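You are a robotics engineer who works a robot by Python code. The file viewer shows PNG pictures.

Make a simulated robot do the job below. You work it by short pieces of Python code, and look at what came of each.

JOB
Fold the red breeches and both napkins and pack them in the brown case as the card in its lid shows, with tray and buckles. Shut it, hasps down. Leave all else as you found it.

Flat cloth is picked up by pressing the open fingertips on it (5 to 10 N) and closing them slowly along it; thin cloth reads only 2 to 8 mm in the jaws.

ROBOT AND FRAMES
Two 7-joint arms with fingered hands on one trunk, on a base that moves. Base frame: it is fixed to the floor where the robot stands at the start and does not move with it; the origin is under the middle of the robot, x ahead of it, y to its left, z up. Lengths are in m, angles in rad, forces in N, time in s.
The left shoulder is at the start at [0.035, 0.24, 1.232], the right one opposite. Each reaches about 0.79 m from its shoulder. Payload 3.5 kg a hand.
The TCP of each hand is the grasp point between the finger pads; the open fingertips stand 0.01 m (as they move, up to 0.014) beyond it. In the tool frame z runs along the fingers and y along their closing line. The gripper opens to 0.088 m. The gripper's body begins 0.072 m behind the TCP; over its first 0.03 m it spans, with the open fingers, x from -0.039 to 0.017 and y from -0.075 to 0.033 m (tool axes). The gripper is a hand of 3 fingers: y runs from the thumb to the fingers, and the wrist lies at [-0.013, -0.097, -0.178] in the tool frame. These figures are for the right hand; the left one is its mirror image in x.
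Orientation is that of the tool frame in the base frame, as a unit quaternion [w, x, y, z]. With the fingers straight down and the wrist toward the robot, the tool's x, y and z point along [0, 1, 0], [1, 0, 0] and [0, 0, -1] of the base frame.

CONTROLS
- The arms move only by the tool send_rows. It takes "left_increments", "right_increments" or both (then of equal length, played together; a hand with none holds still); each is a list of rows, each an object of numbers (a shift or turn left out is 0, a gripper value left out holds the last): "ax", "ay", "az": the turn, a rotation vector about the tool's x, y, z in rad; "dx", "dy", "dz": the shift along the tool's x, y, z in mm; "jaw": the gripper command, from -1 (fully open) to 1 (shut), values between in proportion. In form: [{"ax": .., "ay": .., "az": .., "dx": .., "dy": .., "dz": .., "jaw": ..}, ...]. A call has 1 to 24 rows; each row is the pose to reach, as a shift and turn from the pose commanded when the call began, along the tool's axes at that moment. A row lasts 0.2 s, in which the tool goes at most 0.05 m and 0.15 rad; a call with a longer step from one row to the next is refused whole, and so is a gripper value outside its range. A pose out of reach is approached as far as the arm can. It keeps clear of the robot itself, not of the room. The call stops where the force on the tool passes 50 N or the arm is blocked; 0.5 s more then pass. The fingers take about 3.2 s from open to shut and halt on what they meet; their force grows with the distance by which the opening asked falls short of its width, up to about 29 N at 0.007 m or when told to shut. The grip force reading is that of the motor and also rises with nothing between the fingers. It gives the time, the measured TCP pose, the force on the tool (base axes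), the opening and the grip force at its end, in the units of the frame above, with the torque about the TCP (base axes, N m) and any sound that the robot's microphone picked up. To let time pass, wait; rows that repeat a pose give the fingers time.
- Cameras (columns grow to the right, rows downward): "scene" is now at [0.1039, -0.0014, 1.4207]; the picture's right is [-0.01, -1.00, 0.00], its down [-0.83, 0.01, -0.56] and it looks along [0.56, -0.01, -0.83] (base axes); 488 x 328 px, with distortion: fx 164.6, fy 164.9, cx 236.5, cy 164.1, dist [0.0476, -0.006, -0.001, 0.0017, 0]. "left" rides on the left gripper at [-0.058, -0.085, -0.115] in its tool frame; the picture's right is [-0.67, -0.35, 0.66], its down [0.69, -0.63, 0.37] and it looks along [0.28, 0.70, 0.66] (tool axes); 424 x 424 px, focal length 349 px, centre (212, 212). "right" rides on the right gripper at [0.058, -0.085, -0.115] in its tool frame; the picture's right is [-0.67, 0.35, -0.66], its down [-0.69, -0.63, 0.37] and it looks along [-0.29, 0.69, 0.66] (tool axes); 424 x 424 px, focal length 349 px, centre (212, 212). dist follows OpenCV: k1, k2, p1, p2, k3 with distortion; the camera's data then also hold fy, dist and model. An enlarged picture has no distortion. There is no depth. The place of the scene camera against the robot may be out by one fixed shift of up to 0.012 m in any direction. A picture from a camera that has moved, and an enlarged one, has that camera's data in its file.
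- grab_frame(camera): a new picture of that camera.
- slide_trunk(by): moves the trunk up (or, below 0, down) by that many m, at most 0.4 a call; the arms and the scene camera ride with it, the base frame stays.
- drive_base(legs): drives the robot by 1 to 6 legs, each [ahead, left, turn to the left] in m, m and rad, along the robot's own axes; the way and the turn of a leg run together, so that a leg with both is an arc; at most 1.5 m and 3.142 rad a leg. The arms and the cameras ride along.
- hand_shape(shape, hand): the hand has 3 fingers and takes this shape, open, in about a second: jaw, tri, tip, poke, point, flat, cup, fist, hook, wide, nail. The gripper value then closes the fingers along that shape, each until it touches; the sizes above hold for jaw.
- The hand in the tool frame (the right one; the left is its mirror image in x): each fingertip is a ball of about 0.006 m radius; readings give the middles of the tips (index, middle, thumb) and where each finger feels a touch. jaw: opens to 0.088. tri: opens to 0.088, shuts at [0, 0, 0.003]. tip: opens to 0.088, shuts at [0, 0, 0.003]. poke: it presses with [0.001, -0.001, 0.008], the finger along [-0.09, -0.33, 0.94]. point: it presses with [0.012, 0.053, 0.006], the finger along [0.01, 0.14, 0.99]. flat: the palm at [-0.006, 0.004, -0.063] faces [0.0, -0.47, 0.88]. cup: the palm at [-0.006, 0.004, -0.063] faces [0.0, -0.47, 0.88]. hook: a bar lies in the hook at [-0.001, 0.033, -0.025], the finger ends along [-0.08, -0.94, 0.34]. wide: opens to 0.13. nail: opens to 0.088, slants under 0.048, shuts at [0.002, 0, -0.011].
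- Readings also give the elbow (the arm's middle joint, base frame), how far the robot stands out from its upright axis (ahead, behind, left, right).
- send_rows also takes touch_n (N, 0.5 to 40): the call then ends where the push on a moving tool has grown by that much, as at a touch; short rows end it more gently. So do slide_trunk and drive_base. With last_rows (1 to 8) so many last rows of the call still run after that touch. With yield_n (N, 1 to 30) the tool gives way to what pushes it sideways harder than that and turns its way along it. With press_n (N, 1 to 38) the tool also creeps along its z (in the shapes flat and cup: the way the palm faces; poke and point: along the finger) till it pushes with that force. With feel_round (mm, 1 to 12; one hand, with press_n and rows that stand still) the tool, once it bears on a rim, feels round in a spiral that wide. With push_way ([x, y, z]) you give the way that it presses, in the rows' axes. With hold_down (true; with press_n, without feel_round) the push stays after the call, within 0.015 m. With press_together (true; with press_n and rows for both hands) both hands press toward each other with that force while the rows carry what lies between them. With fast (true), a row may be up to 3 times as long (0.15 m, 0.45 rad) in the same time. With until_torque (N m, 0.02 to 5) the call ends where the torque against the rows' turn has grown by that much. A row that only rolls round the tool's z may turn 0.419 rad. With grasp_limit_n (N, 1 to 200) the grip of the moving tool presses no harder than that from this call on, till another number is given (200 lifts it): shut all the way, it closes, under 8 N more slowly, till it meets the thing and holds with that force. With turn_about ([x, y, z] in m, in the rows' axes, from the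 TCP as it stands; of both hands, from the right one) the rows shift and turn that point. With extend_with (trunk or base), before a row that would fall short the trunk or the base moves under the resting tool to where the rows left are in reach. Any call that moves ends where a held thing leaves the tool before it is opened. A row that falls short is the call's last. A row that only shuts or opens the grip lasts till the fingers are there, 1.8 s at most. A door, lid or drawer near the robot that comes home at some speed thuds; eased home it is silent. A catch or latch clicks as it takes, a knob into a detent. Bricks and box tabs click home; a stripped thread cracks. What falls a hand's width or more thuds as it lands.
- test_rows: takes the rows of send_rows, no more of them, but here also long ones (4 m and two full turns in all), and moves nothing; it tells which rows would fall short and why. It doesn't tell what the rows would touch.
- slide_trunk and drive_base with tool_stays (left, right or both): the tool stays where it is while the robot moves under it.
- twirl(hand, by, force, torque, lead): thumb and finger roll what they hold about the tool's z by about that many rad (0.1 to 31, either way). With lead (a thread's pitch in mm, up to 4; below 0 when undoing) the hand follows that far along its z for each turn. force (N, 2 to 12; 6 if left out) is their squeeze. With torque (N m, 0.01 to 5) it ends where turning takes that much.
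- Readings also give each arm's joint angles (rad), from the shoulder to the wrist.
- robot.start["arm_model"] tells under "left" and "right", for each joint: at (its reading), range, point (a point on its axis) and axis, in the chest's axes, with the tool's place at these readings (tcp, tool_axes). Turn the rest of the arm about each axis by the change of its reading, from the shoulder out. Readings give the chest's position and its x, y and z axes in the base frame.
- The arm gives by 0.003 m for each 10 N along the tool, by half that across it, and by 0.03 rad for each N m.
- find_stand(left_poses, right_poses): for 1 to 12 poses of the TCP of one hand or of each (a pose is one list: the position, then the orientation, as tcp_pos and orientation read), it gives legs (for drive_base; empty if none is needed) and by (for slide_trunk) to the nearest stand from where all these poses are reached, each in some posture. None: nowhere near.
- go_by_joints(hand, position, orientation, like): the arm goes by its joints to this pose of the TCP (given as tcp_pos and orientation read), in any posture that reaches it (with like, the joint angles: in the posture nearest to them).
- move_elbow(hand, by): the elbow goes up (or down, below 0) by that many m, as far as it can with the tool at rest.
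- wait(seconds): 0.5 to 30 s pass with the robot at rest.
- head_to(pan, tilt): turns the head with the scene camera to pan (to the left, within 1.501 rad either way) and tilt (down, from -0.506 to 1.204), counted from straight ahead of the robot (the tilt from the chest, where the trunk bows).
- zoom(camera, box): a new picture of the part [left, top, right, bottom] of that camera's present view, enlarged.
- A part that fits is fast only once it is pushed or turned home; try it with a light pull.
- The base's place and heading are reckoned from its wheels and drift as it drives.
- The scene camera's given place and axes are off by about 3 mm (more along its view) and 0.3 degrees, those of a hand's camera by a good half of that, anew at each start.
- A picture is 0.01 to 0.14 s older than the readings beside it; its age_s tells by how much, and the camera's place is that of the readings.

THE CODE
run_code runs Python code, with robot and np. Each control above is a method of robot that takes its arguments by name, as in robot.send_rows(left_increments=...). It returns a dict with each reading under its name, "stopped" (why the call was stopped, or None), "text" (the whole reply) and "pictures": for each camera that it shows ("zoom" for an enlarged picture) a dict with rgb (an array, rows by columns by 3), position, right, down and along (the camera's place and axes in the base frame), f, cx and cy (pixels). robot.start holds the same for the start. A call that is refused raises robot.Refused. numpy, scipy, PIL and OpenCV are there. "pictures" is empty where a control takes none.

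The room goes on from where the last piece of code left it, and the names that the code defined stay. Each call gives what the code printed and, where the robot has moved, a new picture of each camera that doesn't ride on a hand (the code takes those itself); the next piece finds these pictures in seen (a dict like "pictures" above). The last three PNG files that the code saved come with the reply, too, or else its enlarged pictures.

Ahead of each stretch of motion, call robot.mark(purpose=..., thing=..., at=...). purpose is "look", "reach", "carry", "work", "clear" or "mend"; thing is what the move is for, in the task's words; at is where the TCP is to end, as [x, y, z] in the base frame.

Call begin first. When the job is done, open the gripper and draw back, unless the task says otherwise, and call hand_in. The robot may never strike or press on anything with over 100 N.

Request:
begin()

```text
The code runs in /workdir/runs/start0.
t: 0.0
left_tcp_pos: [0.4438, 0.2745, 1.0039]
left_orientation: [-0.002, 0.707, 0.707, -0.001]
left_force: [0.0, 0.0, 0.0]
left_torque: [0.0, 0.0, 0.0]
left_width: 0.0877
left_grip_force: 0.1
left_shape: jaw
left_fingertips: [[-0.0055, 0.0493, 0.0017], [0.0088, 0.0496, 0.0044], [0.0001, -0.0499, 0.0008]]
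left_joint angles: [0.384, 0.264, 0.152, 2.203, 1.176, -2.416, 1.038]
left_elbow: [0.159, 0.313, 0.966]
right_tcp_pos: [0.4169, -0.4819, 0.9691]
right_orientation: [-0.001, 0.709, 0.705, -0.001]
right_force: [0.0, 0.0, 0.0]
right_torque: [0.0, 0.0, 0.0]
right_width: 0.0877
right_grip_force: 0.2
right_shape: jaw
right_fingertips: [[0.0051, 0.0485, 0.0022], [-0.0087, 0.0503, 0.0021], [0.0008, -0.0505, 0.0007]]
right_joint angles: [0.56, 0.154, 1.0, 1.906, 1.103, -2.405, 0.143]
right_elbow: [0.197, -0.294, 0.982]
trunk travel left (down, up): [-0.308, 0.147]
robot x, y, heading: [0.003, 0.0017, 0.002]
stands out: [0.51, 0.23, 0.37, 0.55]
chest position: [-0.0098, -0.0004, 1.2324]
chest axes: [[0.9982, 0.0, -0.0606], [0.0, 1.0, 0.0003], [0.0606, -0.0003, 0.9982]]
head pan, tilt: [-0.01, 0.913]
at 0 s; pictures: scene
```

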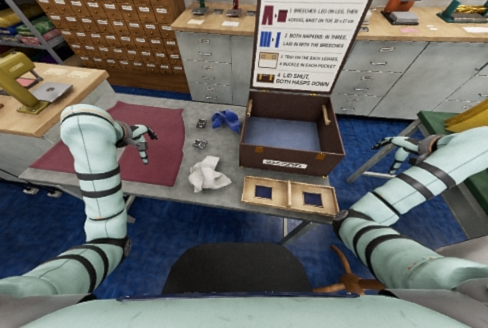

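```python
from PIL import Image
import cv2
print(robot.start.keys())
print({k:(v if k!='rgb' else v.shape) for k,v in robot.start['pictures']['scene'].items()})
def sv(p,name,scale=1):
    im=Image.fromarray(p['rgb'].astype(np.uint8))
    if scale!=1: im=im.resize((int(im.width*scale),int(im.height*scale)),Image.LANCZOS)
    im.save(name)
z=robot.zoom(camera='scene',box=[240,0,360,100])
print(z['text']); 
print({k:(v if k!='rgb' else v.shape) for k,v in z['pictures']['zoom'].items()})
sv(z['pictures']['zoom'],'card.png')
z2=robot.zoom(camera='scene',box=[170,80,360,230]); sv(z2['pictures']['zoom'],'case.png')
z3=robot.zoom(camera='scene',box=[10,70,220,220]); sv(z3['pictures']['zoom'],'br.png')
```

```text
dict_keys(['stopped', 'text', 't', 'left_tcp_pos', 'left_orientation', 'left_force', 'left_torque', 'left_width', 'left_grip_force', 'left_shape', 'left_fingertips', 'left_joint angles', 'left_elbow', 'right_tcp_pos', 'right_orientation', 'right_force', 'right_torque', 'right_width', 'right_grip_force', 'right_shape', 'right_fingertips', 'right_joint angles', 'right_elbow', 'trunk travel left (down, up)', 'robot x, y, heading', 'stands out', 'chest position', 'chest axes', 'head pan, tilt', 'pictures', 'arm_model'])
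{'position': array([ 1.0390e-01, -1.4000e-03,  1.4207e+00]), 'right': array([-1.010e-02, -9.999e-01,  3.000e-04]), 'down': array([-0.8268,  0.0082, -0.5624]), 'along': array([ 0.5624, -0.0059, -0.8269]), 'f': 164.6, 'cx': 236.5, 'cy': 164.1, 'fy': 164.9, 'dist': array([ 0.0476, -0.006 , -0.001 ,  0.0017,  0.    ]), 'model': 'radial', 'age_s': 0.035, 'rgb': (328, 488, 3)}
3.43 times; it has an f, cx and cy of its own
{'position': array([ 1.0390e-01, -1.4000e-03,  1.4207e+00]), 'right': array([-1.010e-02, -9.999e-01,  3.000e-04]), 'down': array([-0.8268,  0.0082, -0.5624]), 'along': array([ 0.5624, -0.0059, -0.8269]), 'f': 565.1, 'cx': 33.6, 'cy': 539.7, 'age_s': 0.035, 'rgb': (327, 488, 3)}
at 0 s; pictures: card.png, case.png, br.png
```

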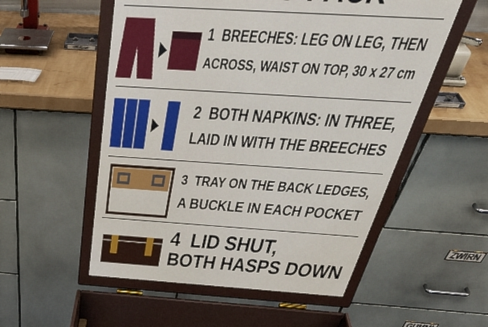

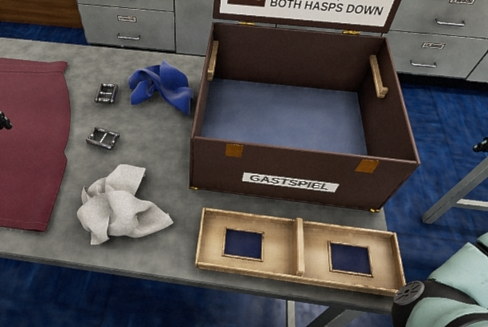

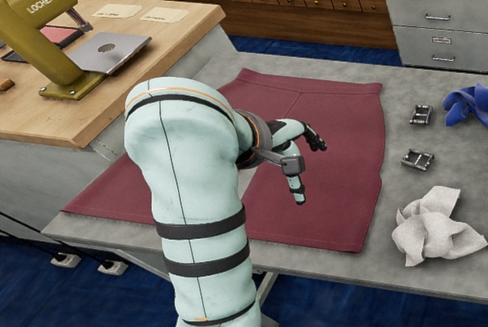

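```python
def zoom(box,name,cam='scene',scale=2):
    z=robot.zoom(camera=cam,box=box)['pictures']['zoom']; sv(z,name,scale); return z
za=zoom([250,0,335,57],'a.png')
zb=zoom([175,100,257,155],'b.png')
zc=zoom([170,145,252,200],'c.png')
```

```text
at 0 s; pictures: a.png, b.png, c.png
```

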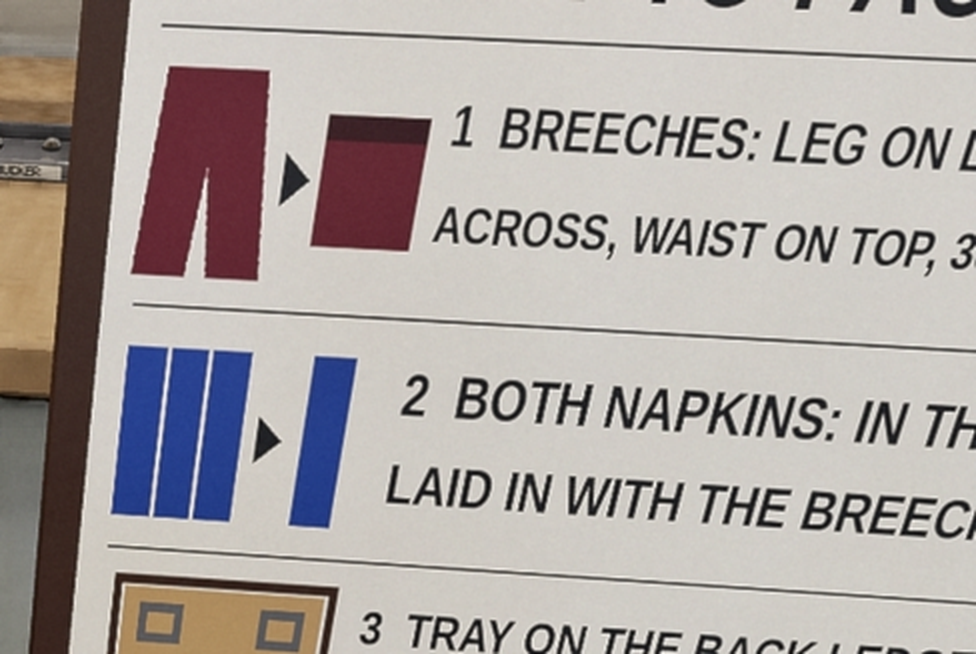

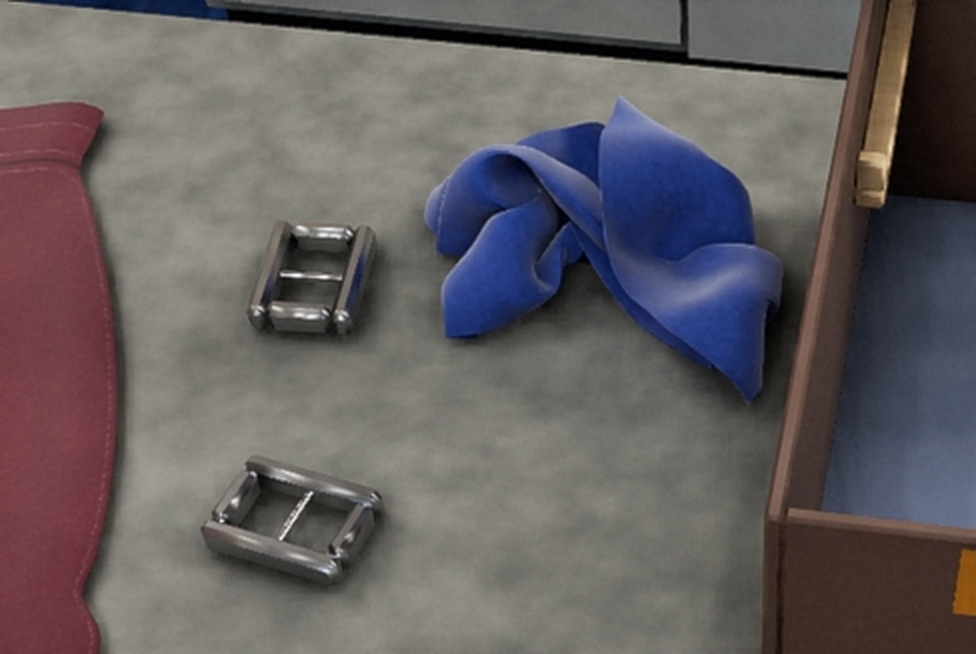

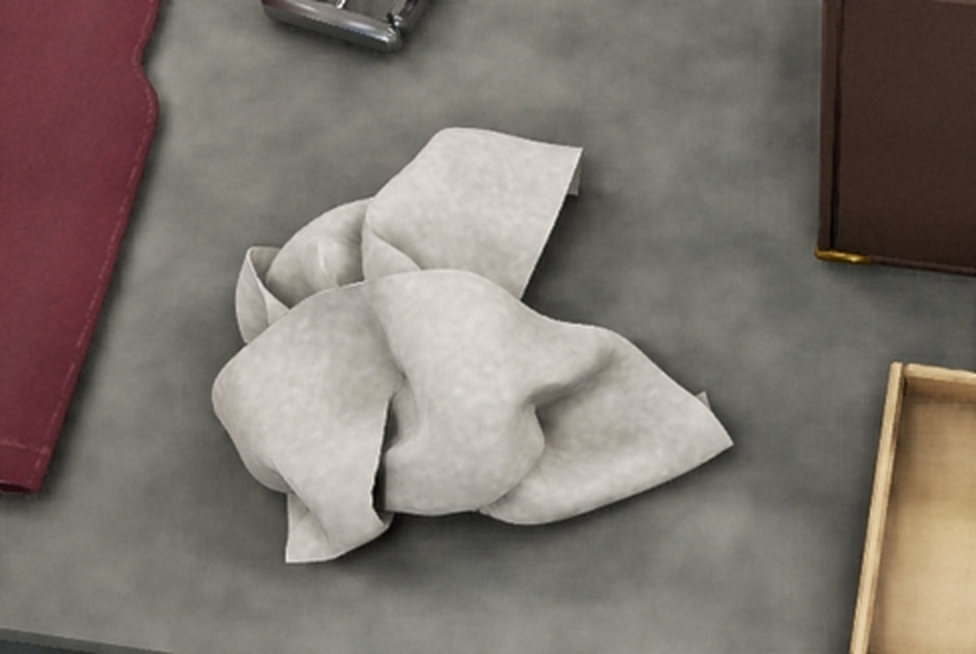

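```python
pl=robot.grab_frame(camera='left')['pictures']['left']; sv(pl,'a.png',2)
pr=robot.grab_frame(camera='right')['pictures']['right']; sv(pr,'b.png',2)
ps=robot.grab_frame(camera='scene')['pictures']['scene']; sv(ps,'c.png',3)
print(robot.start['arm_model'])
print({k:v for k,v in pl.items() if k!='rgb'})
```

```text
{'left': {'at': [0.38467, 0.26424, 0.15254, 2.2033, 1.17618, -2.41571, 1.03795], 'range': [[-1.15192, 2.96706], [-0.40143, 2.56563], [-2.56563, 2.56563], [0.03491, 2.51327], [-2.86234, 2.86234], [-2.86234, 2.86234], [-3.00197, 3.00197]], 'point': [[0.0375, 0.1734, 0.001], [0.045, 0.2404, 0.0024], [0.079, 0.262, -0.0784], [0.1849, 0.3135, -0.2556], [0.2567, 0.3095, -0.1921], [0.3572, 0.2878, -0.0271], [0.3929, 0.2878, -0.069]], 'axis': [[0.0006, -0.9554, -0.2952], [0.9262, -0.1108, 0.3603], [-0.3768, -0.2393, 0.8949], [0.128, -0.9702, -0.2056], [-0.5172, 0.1116, -0.8486], [-0.8925, -0.439, -0.1032], [-0.6484, 0.0, 0.7613]], 'slides': [False, False, False, False, False, False, False], 'tcp': [0.4645, 0.2752, -0.1988], 'tool_axes': [[0.0008, 1.0, 0.0006], [0.9982, -0.0008, 0.0597], [0.0597, 0.0006, -0.9982]]}, 'right': {'at': [0.56025, 0.15429, 1.00042, 1.90607, 1.10218, -2.40576, 0.14382], 'range': [[-1.15192, 2.96706], [-0.40143, 2.56563], [-2.56563, 2.56563], [0.03491, 2.51327], [-2.86234, 2.86234], [-2.86234, 2.86234], [-3.00197, 3.00197]], 'point': [[0.0375, -0.1726, 0.0011], [0.0481, -0.2391, 0.0041], [0.0957, -0.2489, -0.072], [0.222, -0.2934, -0.2374], [0.2705, -0.3641, -0.1945], [0.3325, -0.4932, -0.0631], [0.3681, -0.4934, -0.1049]], 'axis': [[-0.0006, -0.9552, 0.2958], [-0.8461, -0.1572, -0.5093], [0.5275, -0.1092, -0.8425], [-0.6707, -0.6623, -0.334], [0.3189, -0.6641, 0.6762], [0.4146, -0.8592, -0.2997], [0.6483, -0.0037, -0.7614]], 'slides':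 [False, False, False, False, False, False, False], 'tcp': [0.4398, -0.4812, -0.2348], 'tool_axes': [[0.0048, 1.0, -0.0008], [0.9982, -0.0048, 0.0595], [0.0595, -0.0011, -0.9982]]}}
{'position': array([0.3595, 0.2163, 1.1199]), 'right': array([-0.3499, -0.6692, -0.6555]), 'down': array([-0.6291,  0.6864, -0.3648]), 'along': array([ 0.6941,  0.2847, -0.6612]), 'f': 349.3, 'cx': 212.0, 'cy': 212.0, 'age_s': 0.034}
at 0 s; pictures: a.png, b.png, c.png
```

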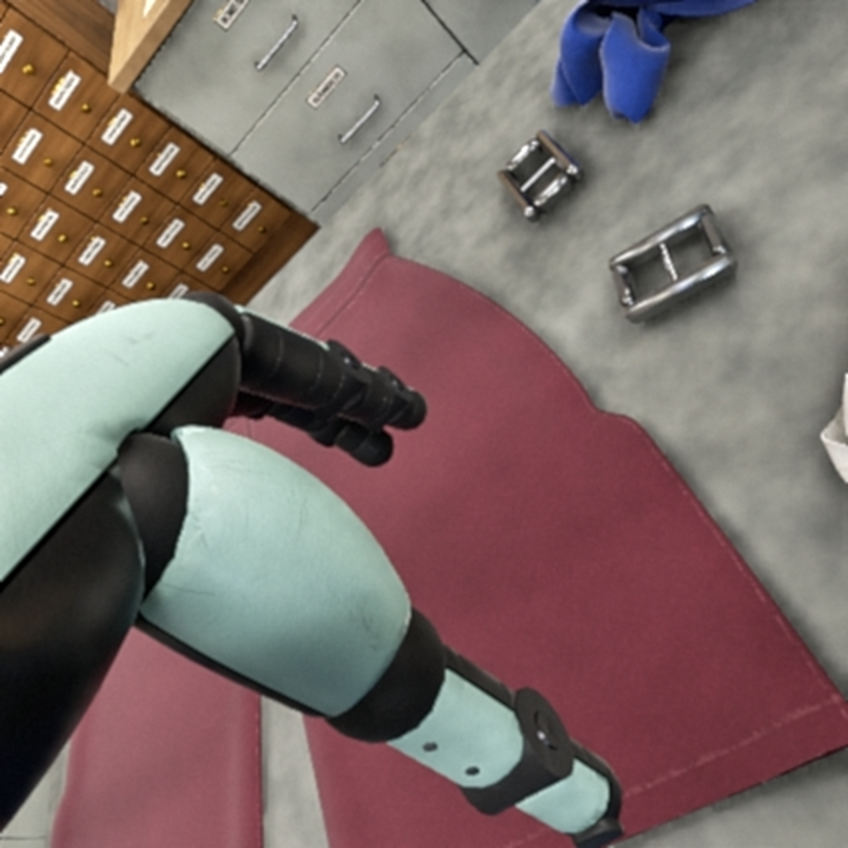

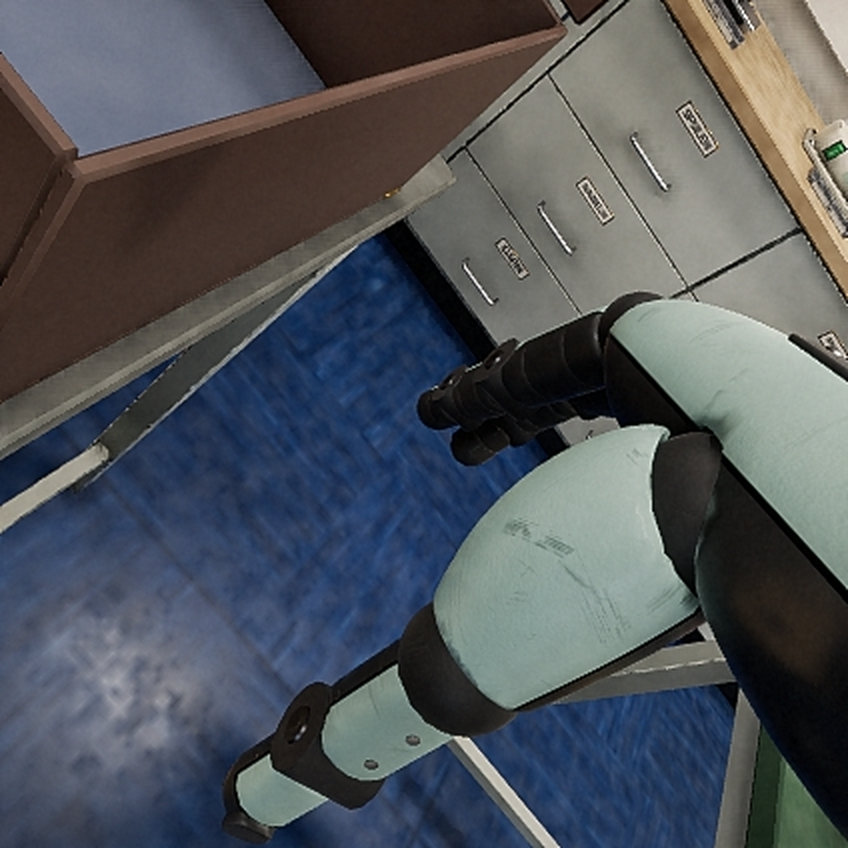

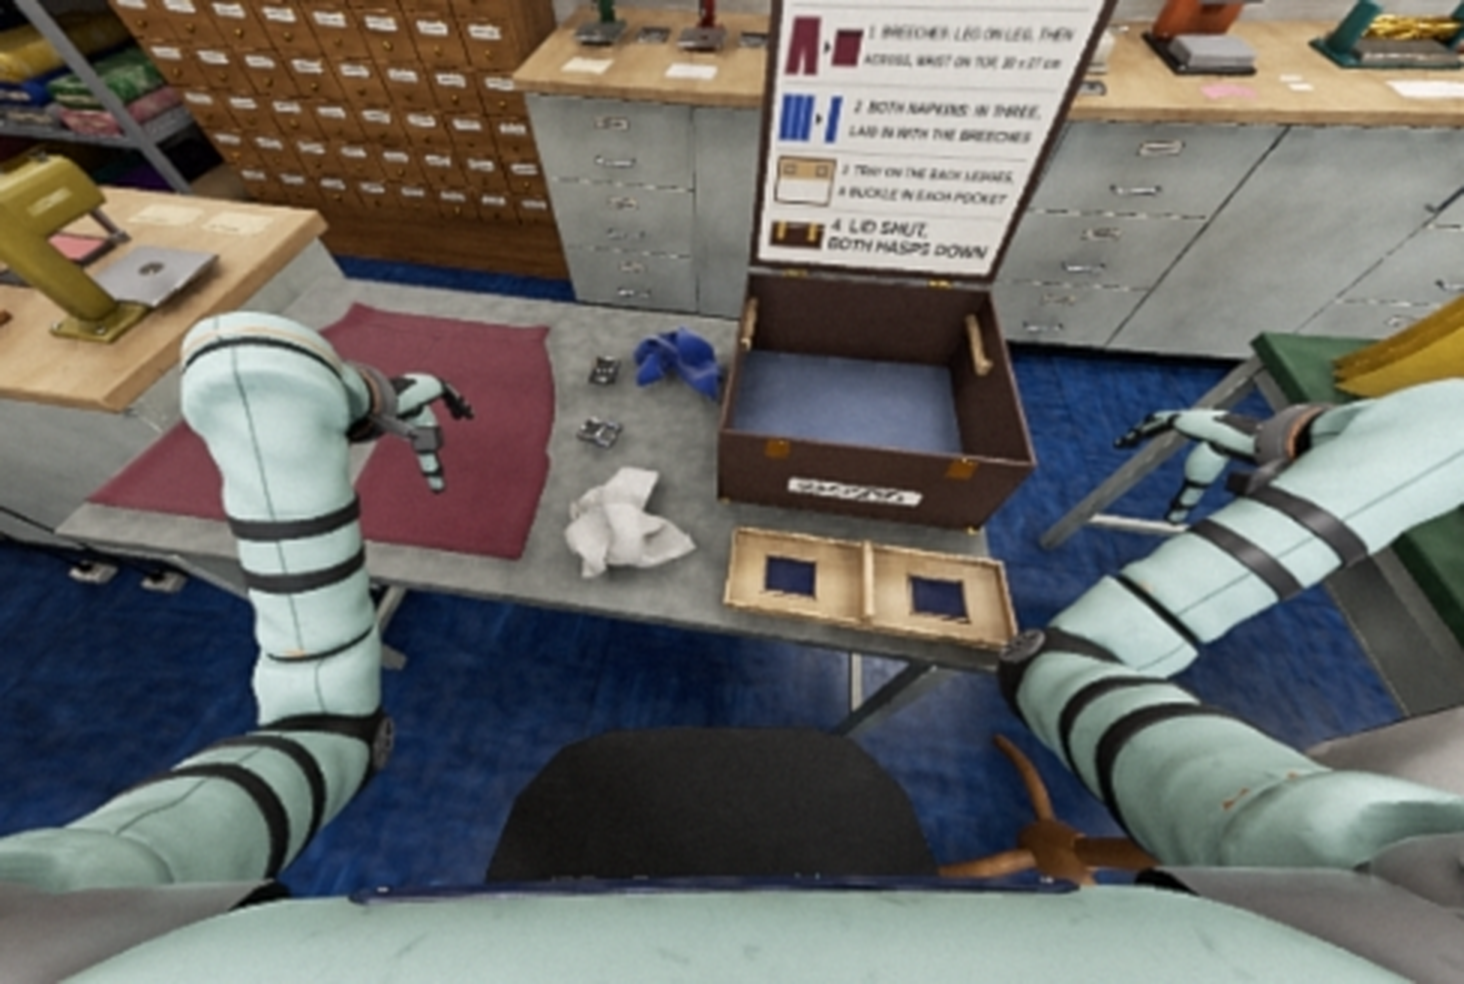

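```python
from scipy.spatial.transform import Rotation as Rot
def ray(p,u,v):
    if 'dist' in p and p.get('dist') is not None and np.any(p['dist']):
        K=np.array([[p['f'],0,p['cx']],[0,p.get('fy',p['f']),p['cy']],[0,0,1]])
        xy=cv2.undistortPointsIter(np.array([[[u,v]]],float),K,np.array(p['dist'],float),None,None,(3,100,1e-9))[0,0]
    else: xy=[(u-p['cx'])/p['f'],(v-p['cy'])/p.get('fy',p['f'])]
    d=np.array(p['right'])*xy[0]+np.array(p['down'])*xy[1]+np.array(p['along'])
    return np.array(p['position'],float),d/np.linalg.norm(d)
def onz(p,u,v,z,s=1):
    o,d=ray(p,(u+.5)/s-.5,(v+.5)/s-.5); return o+d*(z-o[2])/d[2]
def tri(*obs):
    A=np.zeros((3,3));b=np.zeros(3);R=[]
    for p,u,v,s in obs:
        o,d=ray(p,(u+.5)/s-.5,(v+.5)/s-.5);M=np.eye(3)-np.outer(d,d);A+=M;b+=M@o;R.append((o,M))
    x=np.linalg.solve(A,b)
    return x.round(4),[round(float(np.linalg.norm(M@(x-o))),4) for o,M in R]
def proj(p,X):
    X=np.atleast_2d(X)-np.array(p['position'])
    c=np.stack([X@p['right'],X@p['down'],X@p['along']],1)
    x=c[:,0]/c[:,2];y=c[:,1]/c[:,2]
    if p.get('dist') is not None and np.any(p['dist']):
        k1,k2,p1,p2,k3=p['dist'];r2=x*x+y*y;k=1+k1*r2+k2*r2**2+k3*r2**3
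        x,y=x*k+2*p1*x*y+p2*(r2+2*x*x),y*k+p1*(r2+2*y*y)+2*p2*x*y
    return np.stack([x*p['f']+p['cx'],y*p.get('fy',p['f'])+p['cy']],1)
print(tri((pl,380,228,2),(zb,103,110,2)))
print(tri((pl,670,262,2),(zb,296,514,2)))
print(tri((pl,540,176,2),(zb,311,275,2)))
print(tri((pl,596,408,2),(zb,80,598,2)))
print(tri((pl,638,123,2),(zb,447,337,2)))
print(tri((pr,72,158,2),(ps,1033,463,3)))
print(tri((pr,566,30,2),(ps,990,287,3)))
```

```text
(array([0.9208, 0.3011, 0.7959]), [0.0008, 0.0008])
(array([0.6444, 0.173 , 0.8042]), [0.0031, 0.0031])
(array([0.7904, 0.1822, 0.8026]), [0.0028, 0.0028])
(array([0.6075, 0.2574, 0.7985]), [0.0015, 0.0015])
(array([0.7524, 0.1183, 0.8006]), [0.0023, 0.0023])
(array([ 0.4523, -0.376 ,  0.9571]), [0.0043, 0.0043])
(array([ 0.8036, -0.4404,  0.9507]), [0.0016, 0.0016])
at 0 s; pictures: none, as the robot has not moved
```

```python
from PIL import ImageDraw
ZT=0.795
def ortho(xr,yr,z=ZT,res=0.001,name='o.png',cam='scene',grid=0.05,mag=4,marks=None):
    base=robot.grab_frame(camera=cam)['pictures'][cam]
    H,W=base['rgb'].shape[:2]
    xs=np.arange(xr[1],xr[0],-res); ys=np.arange(yr[1],yr[0],-res)
    X,Y=np.meshgrid(xs,ys,indexing='ij'); P=np.stack([X.ravel(),Y.ravel(),np.full(X.size,z)],1)
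    uv=proj(base,P); front=((P-base['position'])@base['along'])>0.02
    uv[~front]=-1e4
    out=cv2.remap(base['rgb'].astype(np.uint8),uv[:,0].reshape(X.shape).astype(np.float32),uv[:,1].reshape(X.shape).astype(np.float32),cv2.INTER_CUBIC).reshape(-1,3)
    if mag>1:
        tw,th=W/mag,H/mag
        ok=(uv[:,0]>=0)&(uv[:,0]<W)&(uv[:,1]>=0)&(uv[:,1]<H)
        u0,v0=uv[ok].min(0);u1,v1=uv[ok].max(0)
        best=np.full(len(P),-1.0)
        for a in np.arange(u0-3,u1,tw*.85):
            for b in np.arange(v0-3,v1,th*.85):
                a_=max(0,min(a,W-tw));b_=max(0,min(b,H-th))
                ins=ok&(uv[:,0]>=a_)&(uv[:,0]<a_+tw)&(uv[:,1]>=b_)&(uv[:,1]<b_+th)
                if ins.sum()<20: continue
                zp=robot.zoom(camera=cam,box=[float(a_),float(b_),float(a_+tw),float(b_+th)])['pictures']['zoom']
                w=proj(zp,P);h2,w2=zp['rgb'].shape[:2]
                m=np.minimum(np.minimum(w[:,0],w2-1-w[:,0]),np.minimum(w[:,1],h2-1-w[:,1]))
                sel=(m>1)&(m>best)&front
                t=cv2.remap(zp['rgb'].astype(np.uint8),w[:,0].reshape(X.shape).astype(np.float32),w[:,1].reshape(X.shape).astype(np.float32),cv2.INTER_CUBIC).reshape(-1,3)
                out[sel]=t[sel];best[sel]=m[sel]
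    raw=out.reshape(X.shape+(3,)).copy()
    im=Image.fromarray(raw.copy());d=ImageDraw.Draw(im,'RGBA')
    if grid:
        for x in np.arange(np.ceil(xr[0]/grid)*grid,xr[1],grid):
            r=(xr[1]-x)/res;d.line([(0,r),(im.width,r)],fill=(255,255,0,70));d.text((2,r-11),'%.2f'%x,fill=(255,255,0,255))
        for y in np.arange(np.ceil(yr[0]/grid)*grid,yr[1],grid):
            c=(yr[1]-y)/res;d.line([(c,0),(c,im.height)],fill=(255,255,0,70));d.text((c+2,2),'%.2f'%y,fill=(255,255,0,255))
    for m in (marks or []):
        c=(yr[1]-m[1])/res;r=(xr[1]-m[0])/res;d.ellipse([c-3,r-3,c+3,r+3],outline=(0,255,0,255))
    im.save(name)
    return dict(raw=raw,xr=xr,yr=yr,res=res,z=z)
def opx(o,c,r): return np.array([o['xr'][1]-r*o['res'],o['yr'][1]-c*o['res']]).round(4)
o0=ortho([0.25,1.1],[-0.55,1.05],res=0.00125,grid=0.1)
```

```text
at 0 s; pictures: o.png
```

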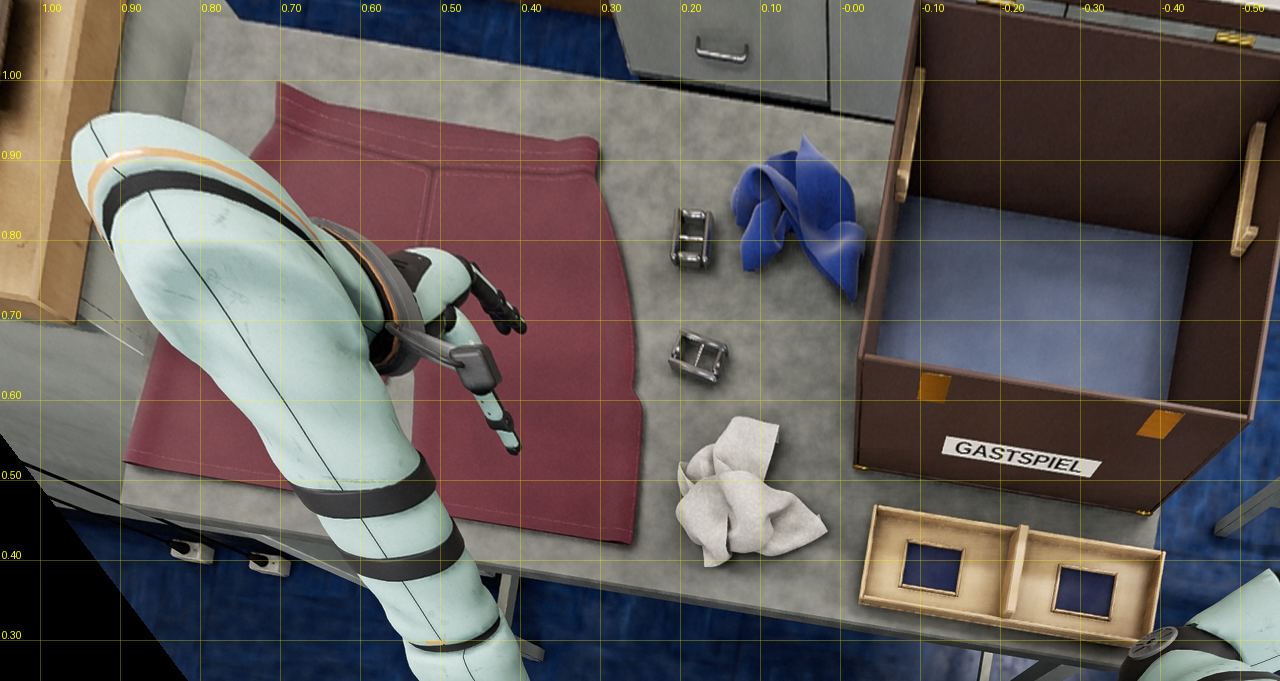

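```python
robot.mark(purpose='look',thing='card in the lid',at=[0.444,0.275,1.004])
r=robot.head_to(pan=-0.15,tilt=0.45)
p_up=robot.grab_frame(camera='scene')['pictures']['scene']; sv(p_up,'a.png',2)
z_lid=zoom([190,10,340,110],'b.png')
z_lid2=zoom([190,90,340,190],'d.png')
robot.mark(purpose='look',thing='floor beside the table',at=[0.444,0.275,1.004])
r=robot.head_to(pan=1.0,tilt=0.9)
p_left=robot.grab_frame(camera='scene')['pictures']['scene']; sv(p_left,'c.png',2)
sv(p_up,'a.png',2); sv(z_lid,'b.png',2); sv(p_left,'c.png',2)
print(r['text'])
```

```text
t: 3.1
left_tcp_pos: [0.444, 0.2747, 1.004]
left_orientation: [-0.002, 0.707, 0.707, -0.001]
left_force: [-0.1, -0.4, 0.0]
left_torque: [0.05, 0.07, 0.06]
left_width: 0.0877
left_grip_force: 0.1
left_shape: jaw
left_fingertips: [[-0.0055, 0.0493, 0.0017], [0.0088, 0.0496, 0.0044], [0.0001, -0.0499, 0.0008]]
left_joint angles: [0.386, 0.265, 0.154, 2.203, 1.178, -2.417, 1.038]
left_elbow: [0.16, 0.313, 0.966]
right_tcp_pos: [0.4169, -0.4822, 0.9694]
right_orientation: [-0.001, 0.709, 0.705, -0.001]
right_force: [0.7, -0.6, -0.1]
right_torque: [0.08, 0.07, 0.01]
right_width: 0.0877
right_grip_force: 0.3
right_shape: jaw
right_fingertips: [[0.0051, 0.0485, 0.0022], [-0.0087, 0.0503, 0.0021], [0.0008, -0.0505, 0.0007]]
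right_joint angles: [0.562, 0.155, 1.002, 1.904, 1.103, -2.409, 0.145]
right_elbow: [0.198, -0.294, 0.982]
trunk travel left (down, up): [-0.308, 0.147]
robot x, y, heading: [0.003, 0.0017, 0.002]
stands out: [0.51, 0.23, 0.37, 0.55]
chest position: [-0.0098, -0.0004, 1.2324]
chest axes: [[0.9982, 0.0, -0.0606], [0.0, 1.0, 0.0003], [0.0606, -0.0003, 0.9982]]
head pan, tilt: [1.002, 0.899]
at 3 s; pictures: scene, a.png, b.png, c.png
```

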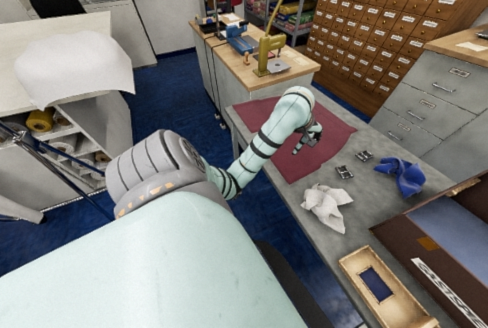

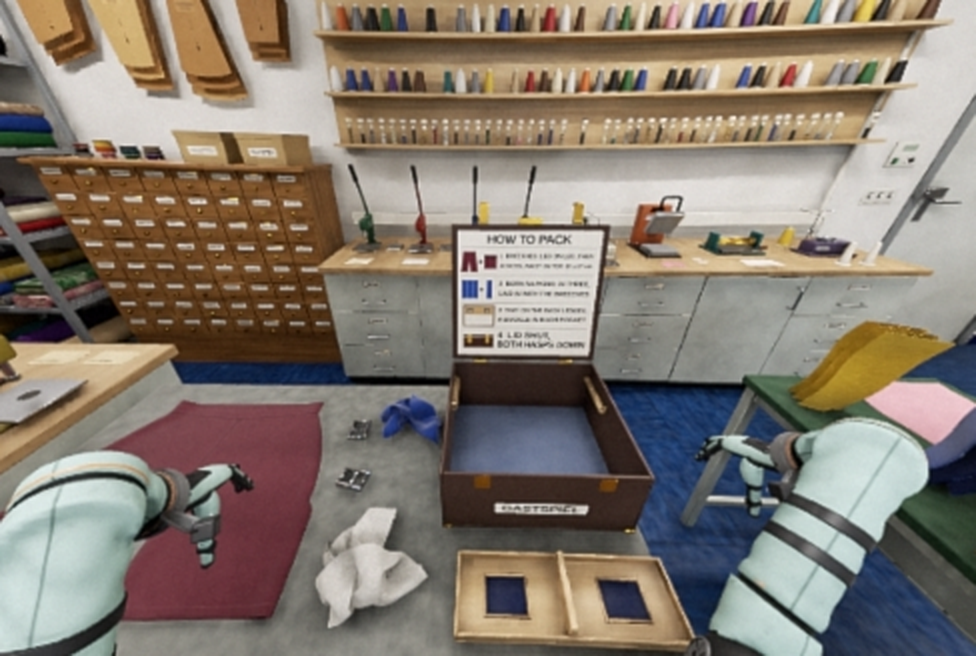

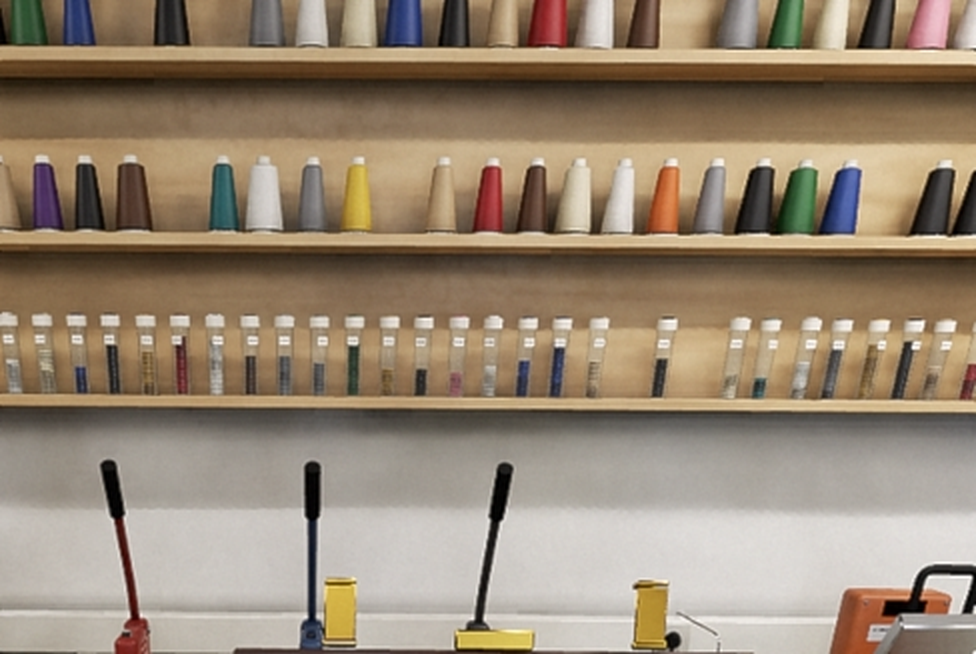

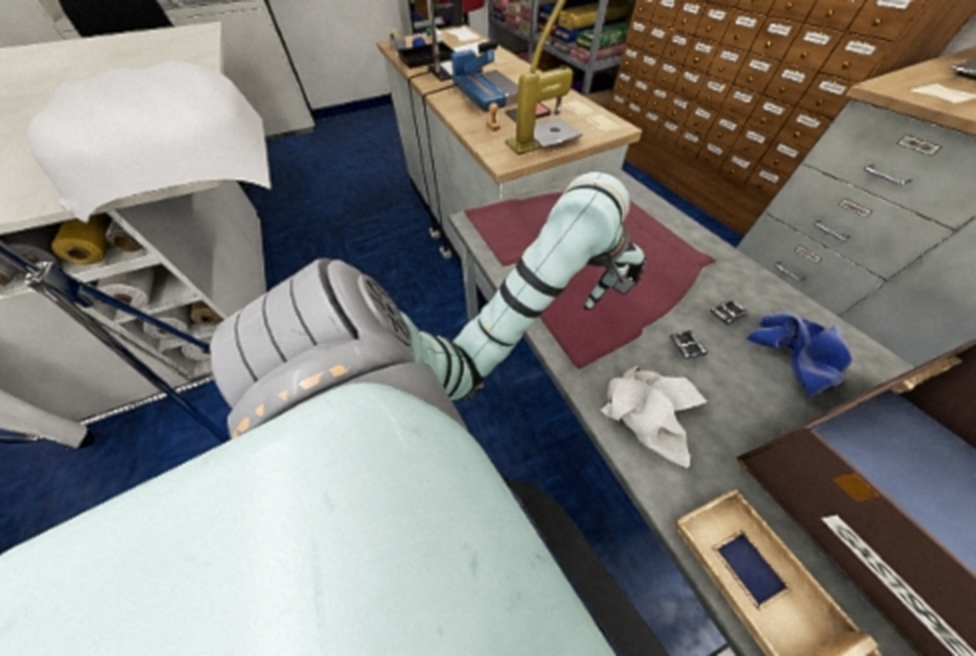

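```python
of=ortho([-0.8,1.4],[-0.2,2.2],z=0.0,res=0.003,grid=0.2,mag=3,name='a.png')
ot=ortho([0.2,1.2],[-0.1,1.3],z=ZT,res=0.0015,grid=0.1,mag=4,name='b.png')
zz=zoom([0,90,150,240],'c.png')
```

```text
at 3 s; pictures: a.png, b.png, c.png
```

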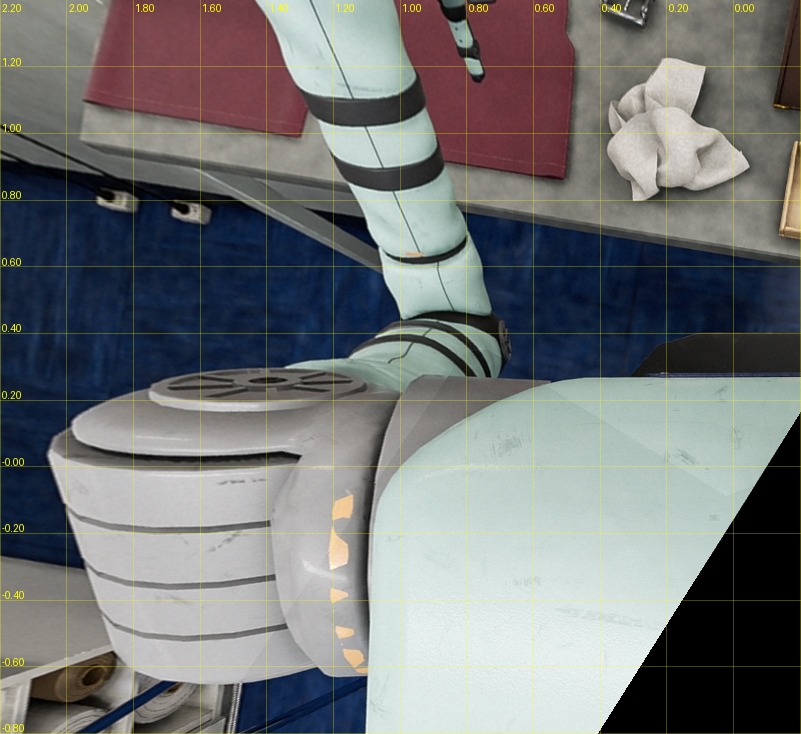

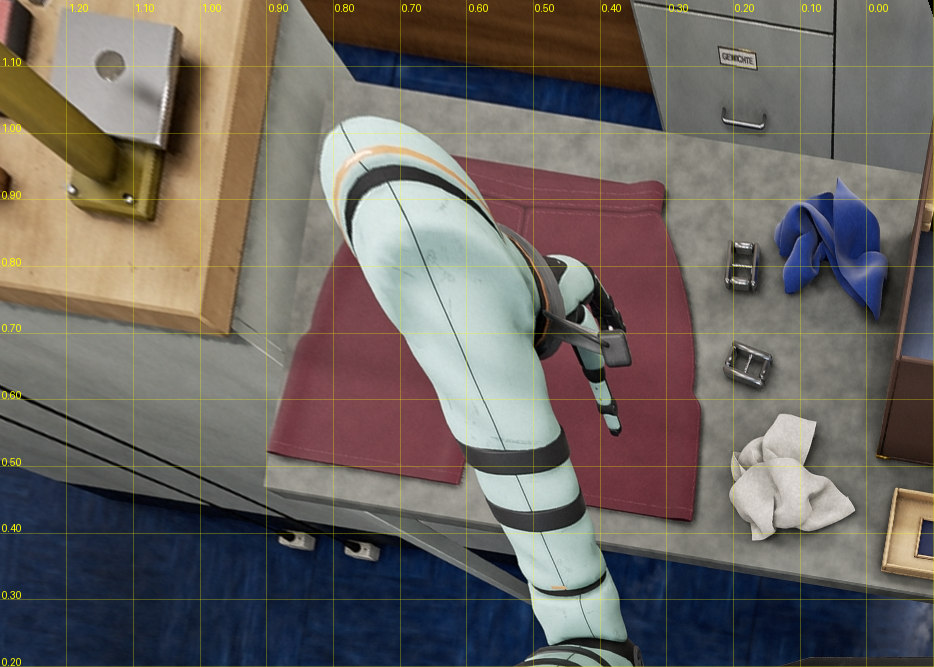

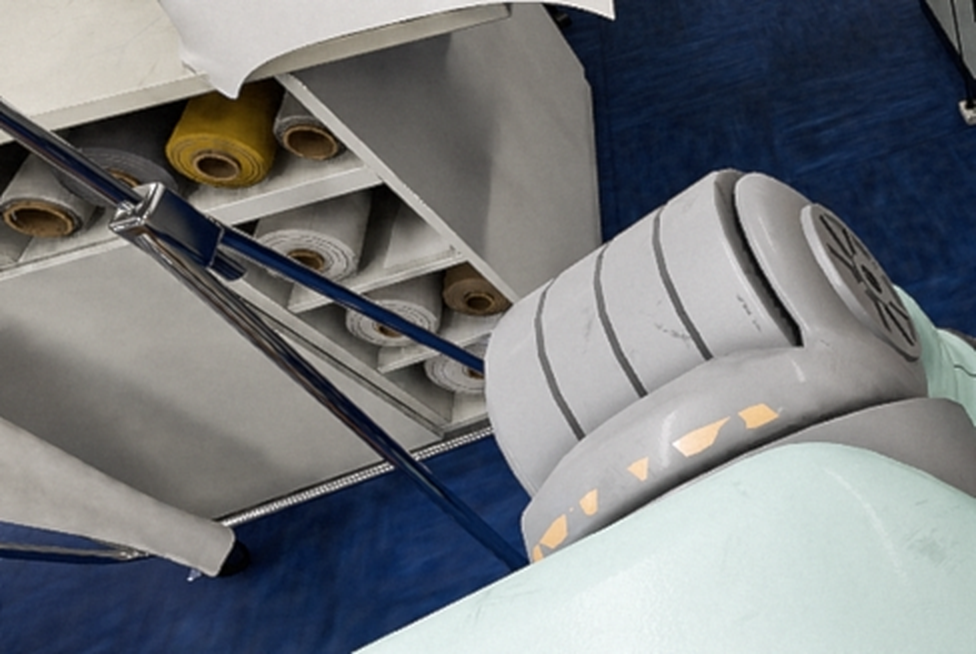

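```python
for u,v in [(0,110),(140,215),(520,560),(480,365),(440,425),(235,550),(600,240)]:
    o,d=ray(zz,u/2,v/2); print((u,v),np.degrees(np.arctan2(d[1],d[0])).round(1),[onz(zz,u,v,z,2)[:2].round(2) for z in (0,0.3,0.6,0.9)])
print(zz['position'])
# table frame
a=opx(ot,266,485); b=opx(o0,1130,668); print(a,b,np.degrees(np.arctan2(a[0]-b[0],a[1]-b[1])))
for n,(o,c,r) in dict(hemL=(ot,269,453),hemLin=(ot,459,485),hemR=(o0,632,543),hemRin=(o0,412,514),wR=(o0,598,141),wL=(o0,278,82),wM=(o0,435,122),tabFL=(ot,356,80),tabFR=(o0,890,122)).items(): print(n,opx(o,c,r))
```

```text
(0, 110) 117.9 [array([-1.96,  3.9 ]), array([-1.54,  3.1 ]), array([-1.11,  2.29]), array([-0.68,  1.48])]
(140, 215) 118.3 [array([-1.46,  2.91]), array([-1.14,  2.31]), array([-0.82,  1.71]), array([-0.5 ,  1.12])]
(520, 560) 124.0 [array([-0.64,  1.12]), array([-0.49,  0.9 ]), array([-0.34,  0.68]), array([-0.19,  0.46])]
(480, 365) 113.7 [array([-0.65,  1.7 ]), array([-0.5 ,  1.36]), array([-0.35,  1.01]), array([-0.2 ,  0.67])]
(440, 425) 118.6 [array([-0.75,  1.57]), array([-0.58,  1.25]), array([-0.41,  0.94]), array([-0.23,  0.62])]
(235, 550) 130.8 [array([-1.16,  1.49]), array([-0.9 ,  1.19]), array([-0.64,  0.89]), array([-0.38,  0.59])]
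(600, 240) 101.1 [array([-0.31,  1.97]), array([-0.23,  1.57]), array([-0.15,  1.17]), array([-0.07,  0.77])]
[0.0667 0.0695 1.4241]
[0.4725 0.901 ] [ 0.265  -0.3625] 9.326227975820133
hemL [0.5205 0.8965]
hemLin [0.4725 0.6115]
hemR [0.4213 0.26  ]
hemRin [0.4575 0.535 ]
wR [0.9238 0.3025]
wL [0.9975 0.7025]
wM [0.9475 0.5062]
tabFL [1.08  0.766]
tabFR [ 0.9475 -0.0625]
at 3 s; pictures: none, as the robot has not moved
```

```python
TH=-0.161
U=np.array([np.cos(TH),np.sin(TH),0]);V=np.array([-np.sin(TH),np.cos(TH),0]);Zv=np.array([0,0,1.])
def W(u,v,z): return U*u+V*v+Zv*z
def T(p): 
    p=np.array(p,float); 
    return np.array([p[:2]@U[:2],p[:2]@V[:2]]+([p[2]] if len(p)>2 else [])).round(4)
R0=Rot.from_matrix(np.array([[0,1,0],[1,0,0],[0,0,-1.]]).T)
def ori(yaw=0,pitch=0,roll=0):
    """deg, table frame. yaw: about up (left +); pitch +: fingers point ahead (tool y); roll +: fingers point to the left"""
    return Rot.from_euler('z',TH+np.radians(yaw))*Rot.from_euler('x',np.radians(roll))*Rot.from_euler('y',-np.radians(pitch))*R0
def q_of(R): x,y,z,w=R.as_quat(); return [float(w),float(x),float(y),float(z)]
def R_of(q): return Rot.from_quat([q[1],q[2],q[3],q[0]])
def pose(p,R): return [float(x) for x in p]+q_of(R)
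print(ori(0,30,0).apply([0,0,1]),ori(0,0,30).apply([0,0,1]))
def fs(L=None,R=None):
    kw={}
    if L: kw['left_poses']=[pose(*x) for x in L]
    if R: kw['right_poses']=[pose(*x) for x in R]
    r=robot.find_stand(**kw); return r['text'] if isinstance(r,dict) else r
z=ZT+0.008
print('A',fs(L=[(W(.41,.94,z),ori()),(W(.41,.65,z+.25),ori()),(W(.41,.35,z),ori())],R=[(W(.83,.83,z),ori(20)),(W(.83,.65,z+.17),ori(10)),(W(.83,.46,z),ori())]))
print('B',fs(R=[(W(.41,.94,z),ori(40)),(W(.41,.65,z+.25),ori(20)),(W(.41,.35,z),ori())],L=[(W(.83,.83,z),ori()),(W(.83,.65,z+.17),ori(-10)),(W(.83,.46,z),ori(-20))]))
print('L only',fs(L=[(W(.83,.83,z),ori())]))
print('L only p20',fs(L=[(W(.83,.83,z),ori(0,20))]))
print('both waist',fs(L=[(W(.83,.63,z),ori())],R=[(W(.83,.46,z),ori())]))
```

```text
[ 0.49353374 -0.08015268 -0.8660254 ] [ 0.08015268  0.49353374 -0.8660254 ]
A legs: None
by: None
B legs: None
by: None
L only legs: [[0.3, 0.45, 0.0]]
by: -0.2
L only p20 legs: [[0.225, 0.3, 0.0], [0.0, 0.0, -0.262]]
by: -0.2
both waist legs: [[0.3, 0.45, 0.0]]
by: -0.2
at 3 s; pictures: scene
```

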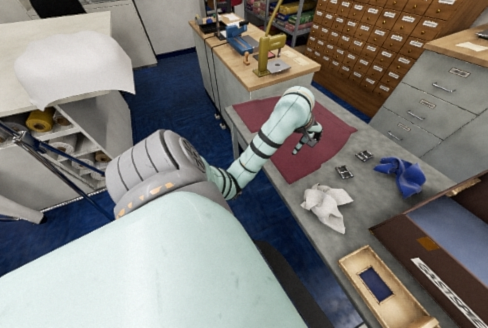

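```python
for n,(u,v) in dict(Lfoot=(398,662),Lfoot2=(385,648),Lleg=(400,590),Rfoot=(858,712),Rfoot2=(852,660),Rbrace=(838,730),Rbrace2=(925,668),baseF=(700,729),baseFL=(590,737),baseFR=(840,737),baseL=(488,880)).items():
    print(n,[T(onz(ps,u,v,z,3))[:2].round(2) if not n.startswith('base') else onz(ps,u,v,z,3)[:2].round(2) for z in (0,0.2,0.4,0.6,0.75)])
zz=zoom([200,90,320,220],'a.png')
AM=robot.start['arm_model']
def fk(h,q,full=False):
    m=AM[h];Rm=np.eye(3);t=np.zeros(3);pts=[];axs=[]
    for i in range(7):
        a=np.array(m['axis'][i]);p=np.array(m['point'][i])
        pts.append(Rm@p+t);axs.append(Rm@a)
        Ri=Rot.from_rotvec(a/np.linalg.norm(a)*(q[i]-m['at'][i])).as_matrix()
        t=t+Rm@(p-Ri@p);Rm=Rm@Ri
    P=Rm@np.array(m['tcp'])+t;Rt=Rm@np.array(m['tool_axes']).T
    return (P,Rt,np.array(pts),np.array(axs)) if full else (P,Rt)
def ik(h,P,Rt,q0,it=60):
    lo,hi=np.array(AM[h]['range']).T;lo=lo+.03;hi=hi-.03;q=np.array(q0,float)
    for _ in range(it):
        p,Rm,pts,axs=fk(h,q,True)
        e=np.r_[P-p,0.3*Rot.from_matrix(Rt@Rm.T).as_rotvec()]
        if np.linalg.norm(e)<5e-4:break
        J=np.r_[np.cross(axs,p-pts).T,0.3*axs.T]
        dq=J.T@np.linalg.solve(J@J.T+0.0006*np.eye(6),e)
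        sat=((q+dq<lo)&(dq<0))|((q+dq>hi)&(dq>0))
        if sat.any():
            J2=J.copy();J2[:,sat]=0;dq=np.where(sat,dq,J2.T@np.linalg.solve(J2@J2.T+0.0006*np.eye(6),e))
        dq*=min(1,0.4/np.abs(dq).max());q=np.clip(q+dq,lo,hi)
    return q,np.linalg.norm(e)
print(fk('left',r['left_joint angles'],True)[2].round(3))
for by in (-0.3,):
  for x in (0.9,1.0):
    print(x,fs(L=[(np.array([x,0.24,0.8]),Rot.from_euler('z',0)*R0)]))
```

```text
Lfoot [array([0.37, 0.93]), array([0.33, 0.81]), array([0.29, 0.68]), array([0.26, 0.55]), array([0.23, 0.45])]
Lfoot2 [array([0.4 , 0.99]), array([0.36, 0.85]), array([0.31, 0.72]), array([0.27, 0.58]), array([0.24, 0.48])]
Lleg [array([0.57, 1.04]), array([0.5 , 0.89]), array([0.44, 0.75]), array([0.37, 0.61]), array([0.32, 0.5 ])]
Rfoot [array([ 0.43, -0.33]), array([ 0.38, -0.28]), array([ 0.33, -0.23]), array([ 0.29, -0.18]), array([ 0.26, -0.15])]
Rfoot2 [array([ 0.56, -0.32]), array([ 0.49, -0.27]), array([ 0.43, -0.22]), array([ 0.37, -0.18]), array([ 0.32, -0.14])]
Rbrace [array([ 0.37, -0.28]), array([ 0.34, -0.24]), array([ 0.3, -0.2]), array([ 0.26, -0.15]), array([ 0.23, -0.12])]
Rbrace2 [array([ 0.57, -0.52]), array([ 0.5 , -0.44]), array([ 0.44, -0.37]), array([ 0.37, -0.29]), array([ 0.32, -0.24])]
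baseF [array([0.33, 0.02]), array([0.3 , 0.02]), array([0.26, 0.02]), array([0.23, 0.01]), array([0.21, 0.01])]
baseFL [array([0.31, 0.31]), array([0.28, 0.26]), array([0.25, 0.22]), array([0.22, 0.18]), array([0.2 , 0.14])]
baseFR [array([ 0.31, -0.34]), array([ 0.28, -0.29]), array([ 0.25, -0.24]), array([ 0.22, -0.2 ]), array([ 0.2 , -0.16])]
baseL [array([0.03, 0.5 ]), array([0.04, 0.43]), array([0.05, 0.36]), array([0.06, 0.29]), array([0.07, 0.23])]
Traceback (most recent call last):
  File "code10", line 28, in <module>
    print(fk('left',r['left_joint angles'],True)[2].round(3))
                    ~^^^^^^^^^^^^^^^^^^^^^
TypeError: 'int' object is not subscriptable
at 3 s; pictures: a.png
```

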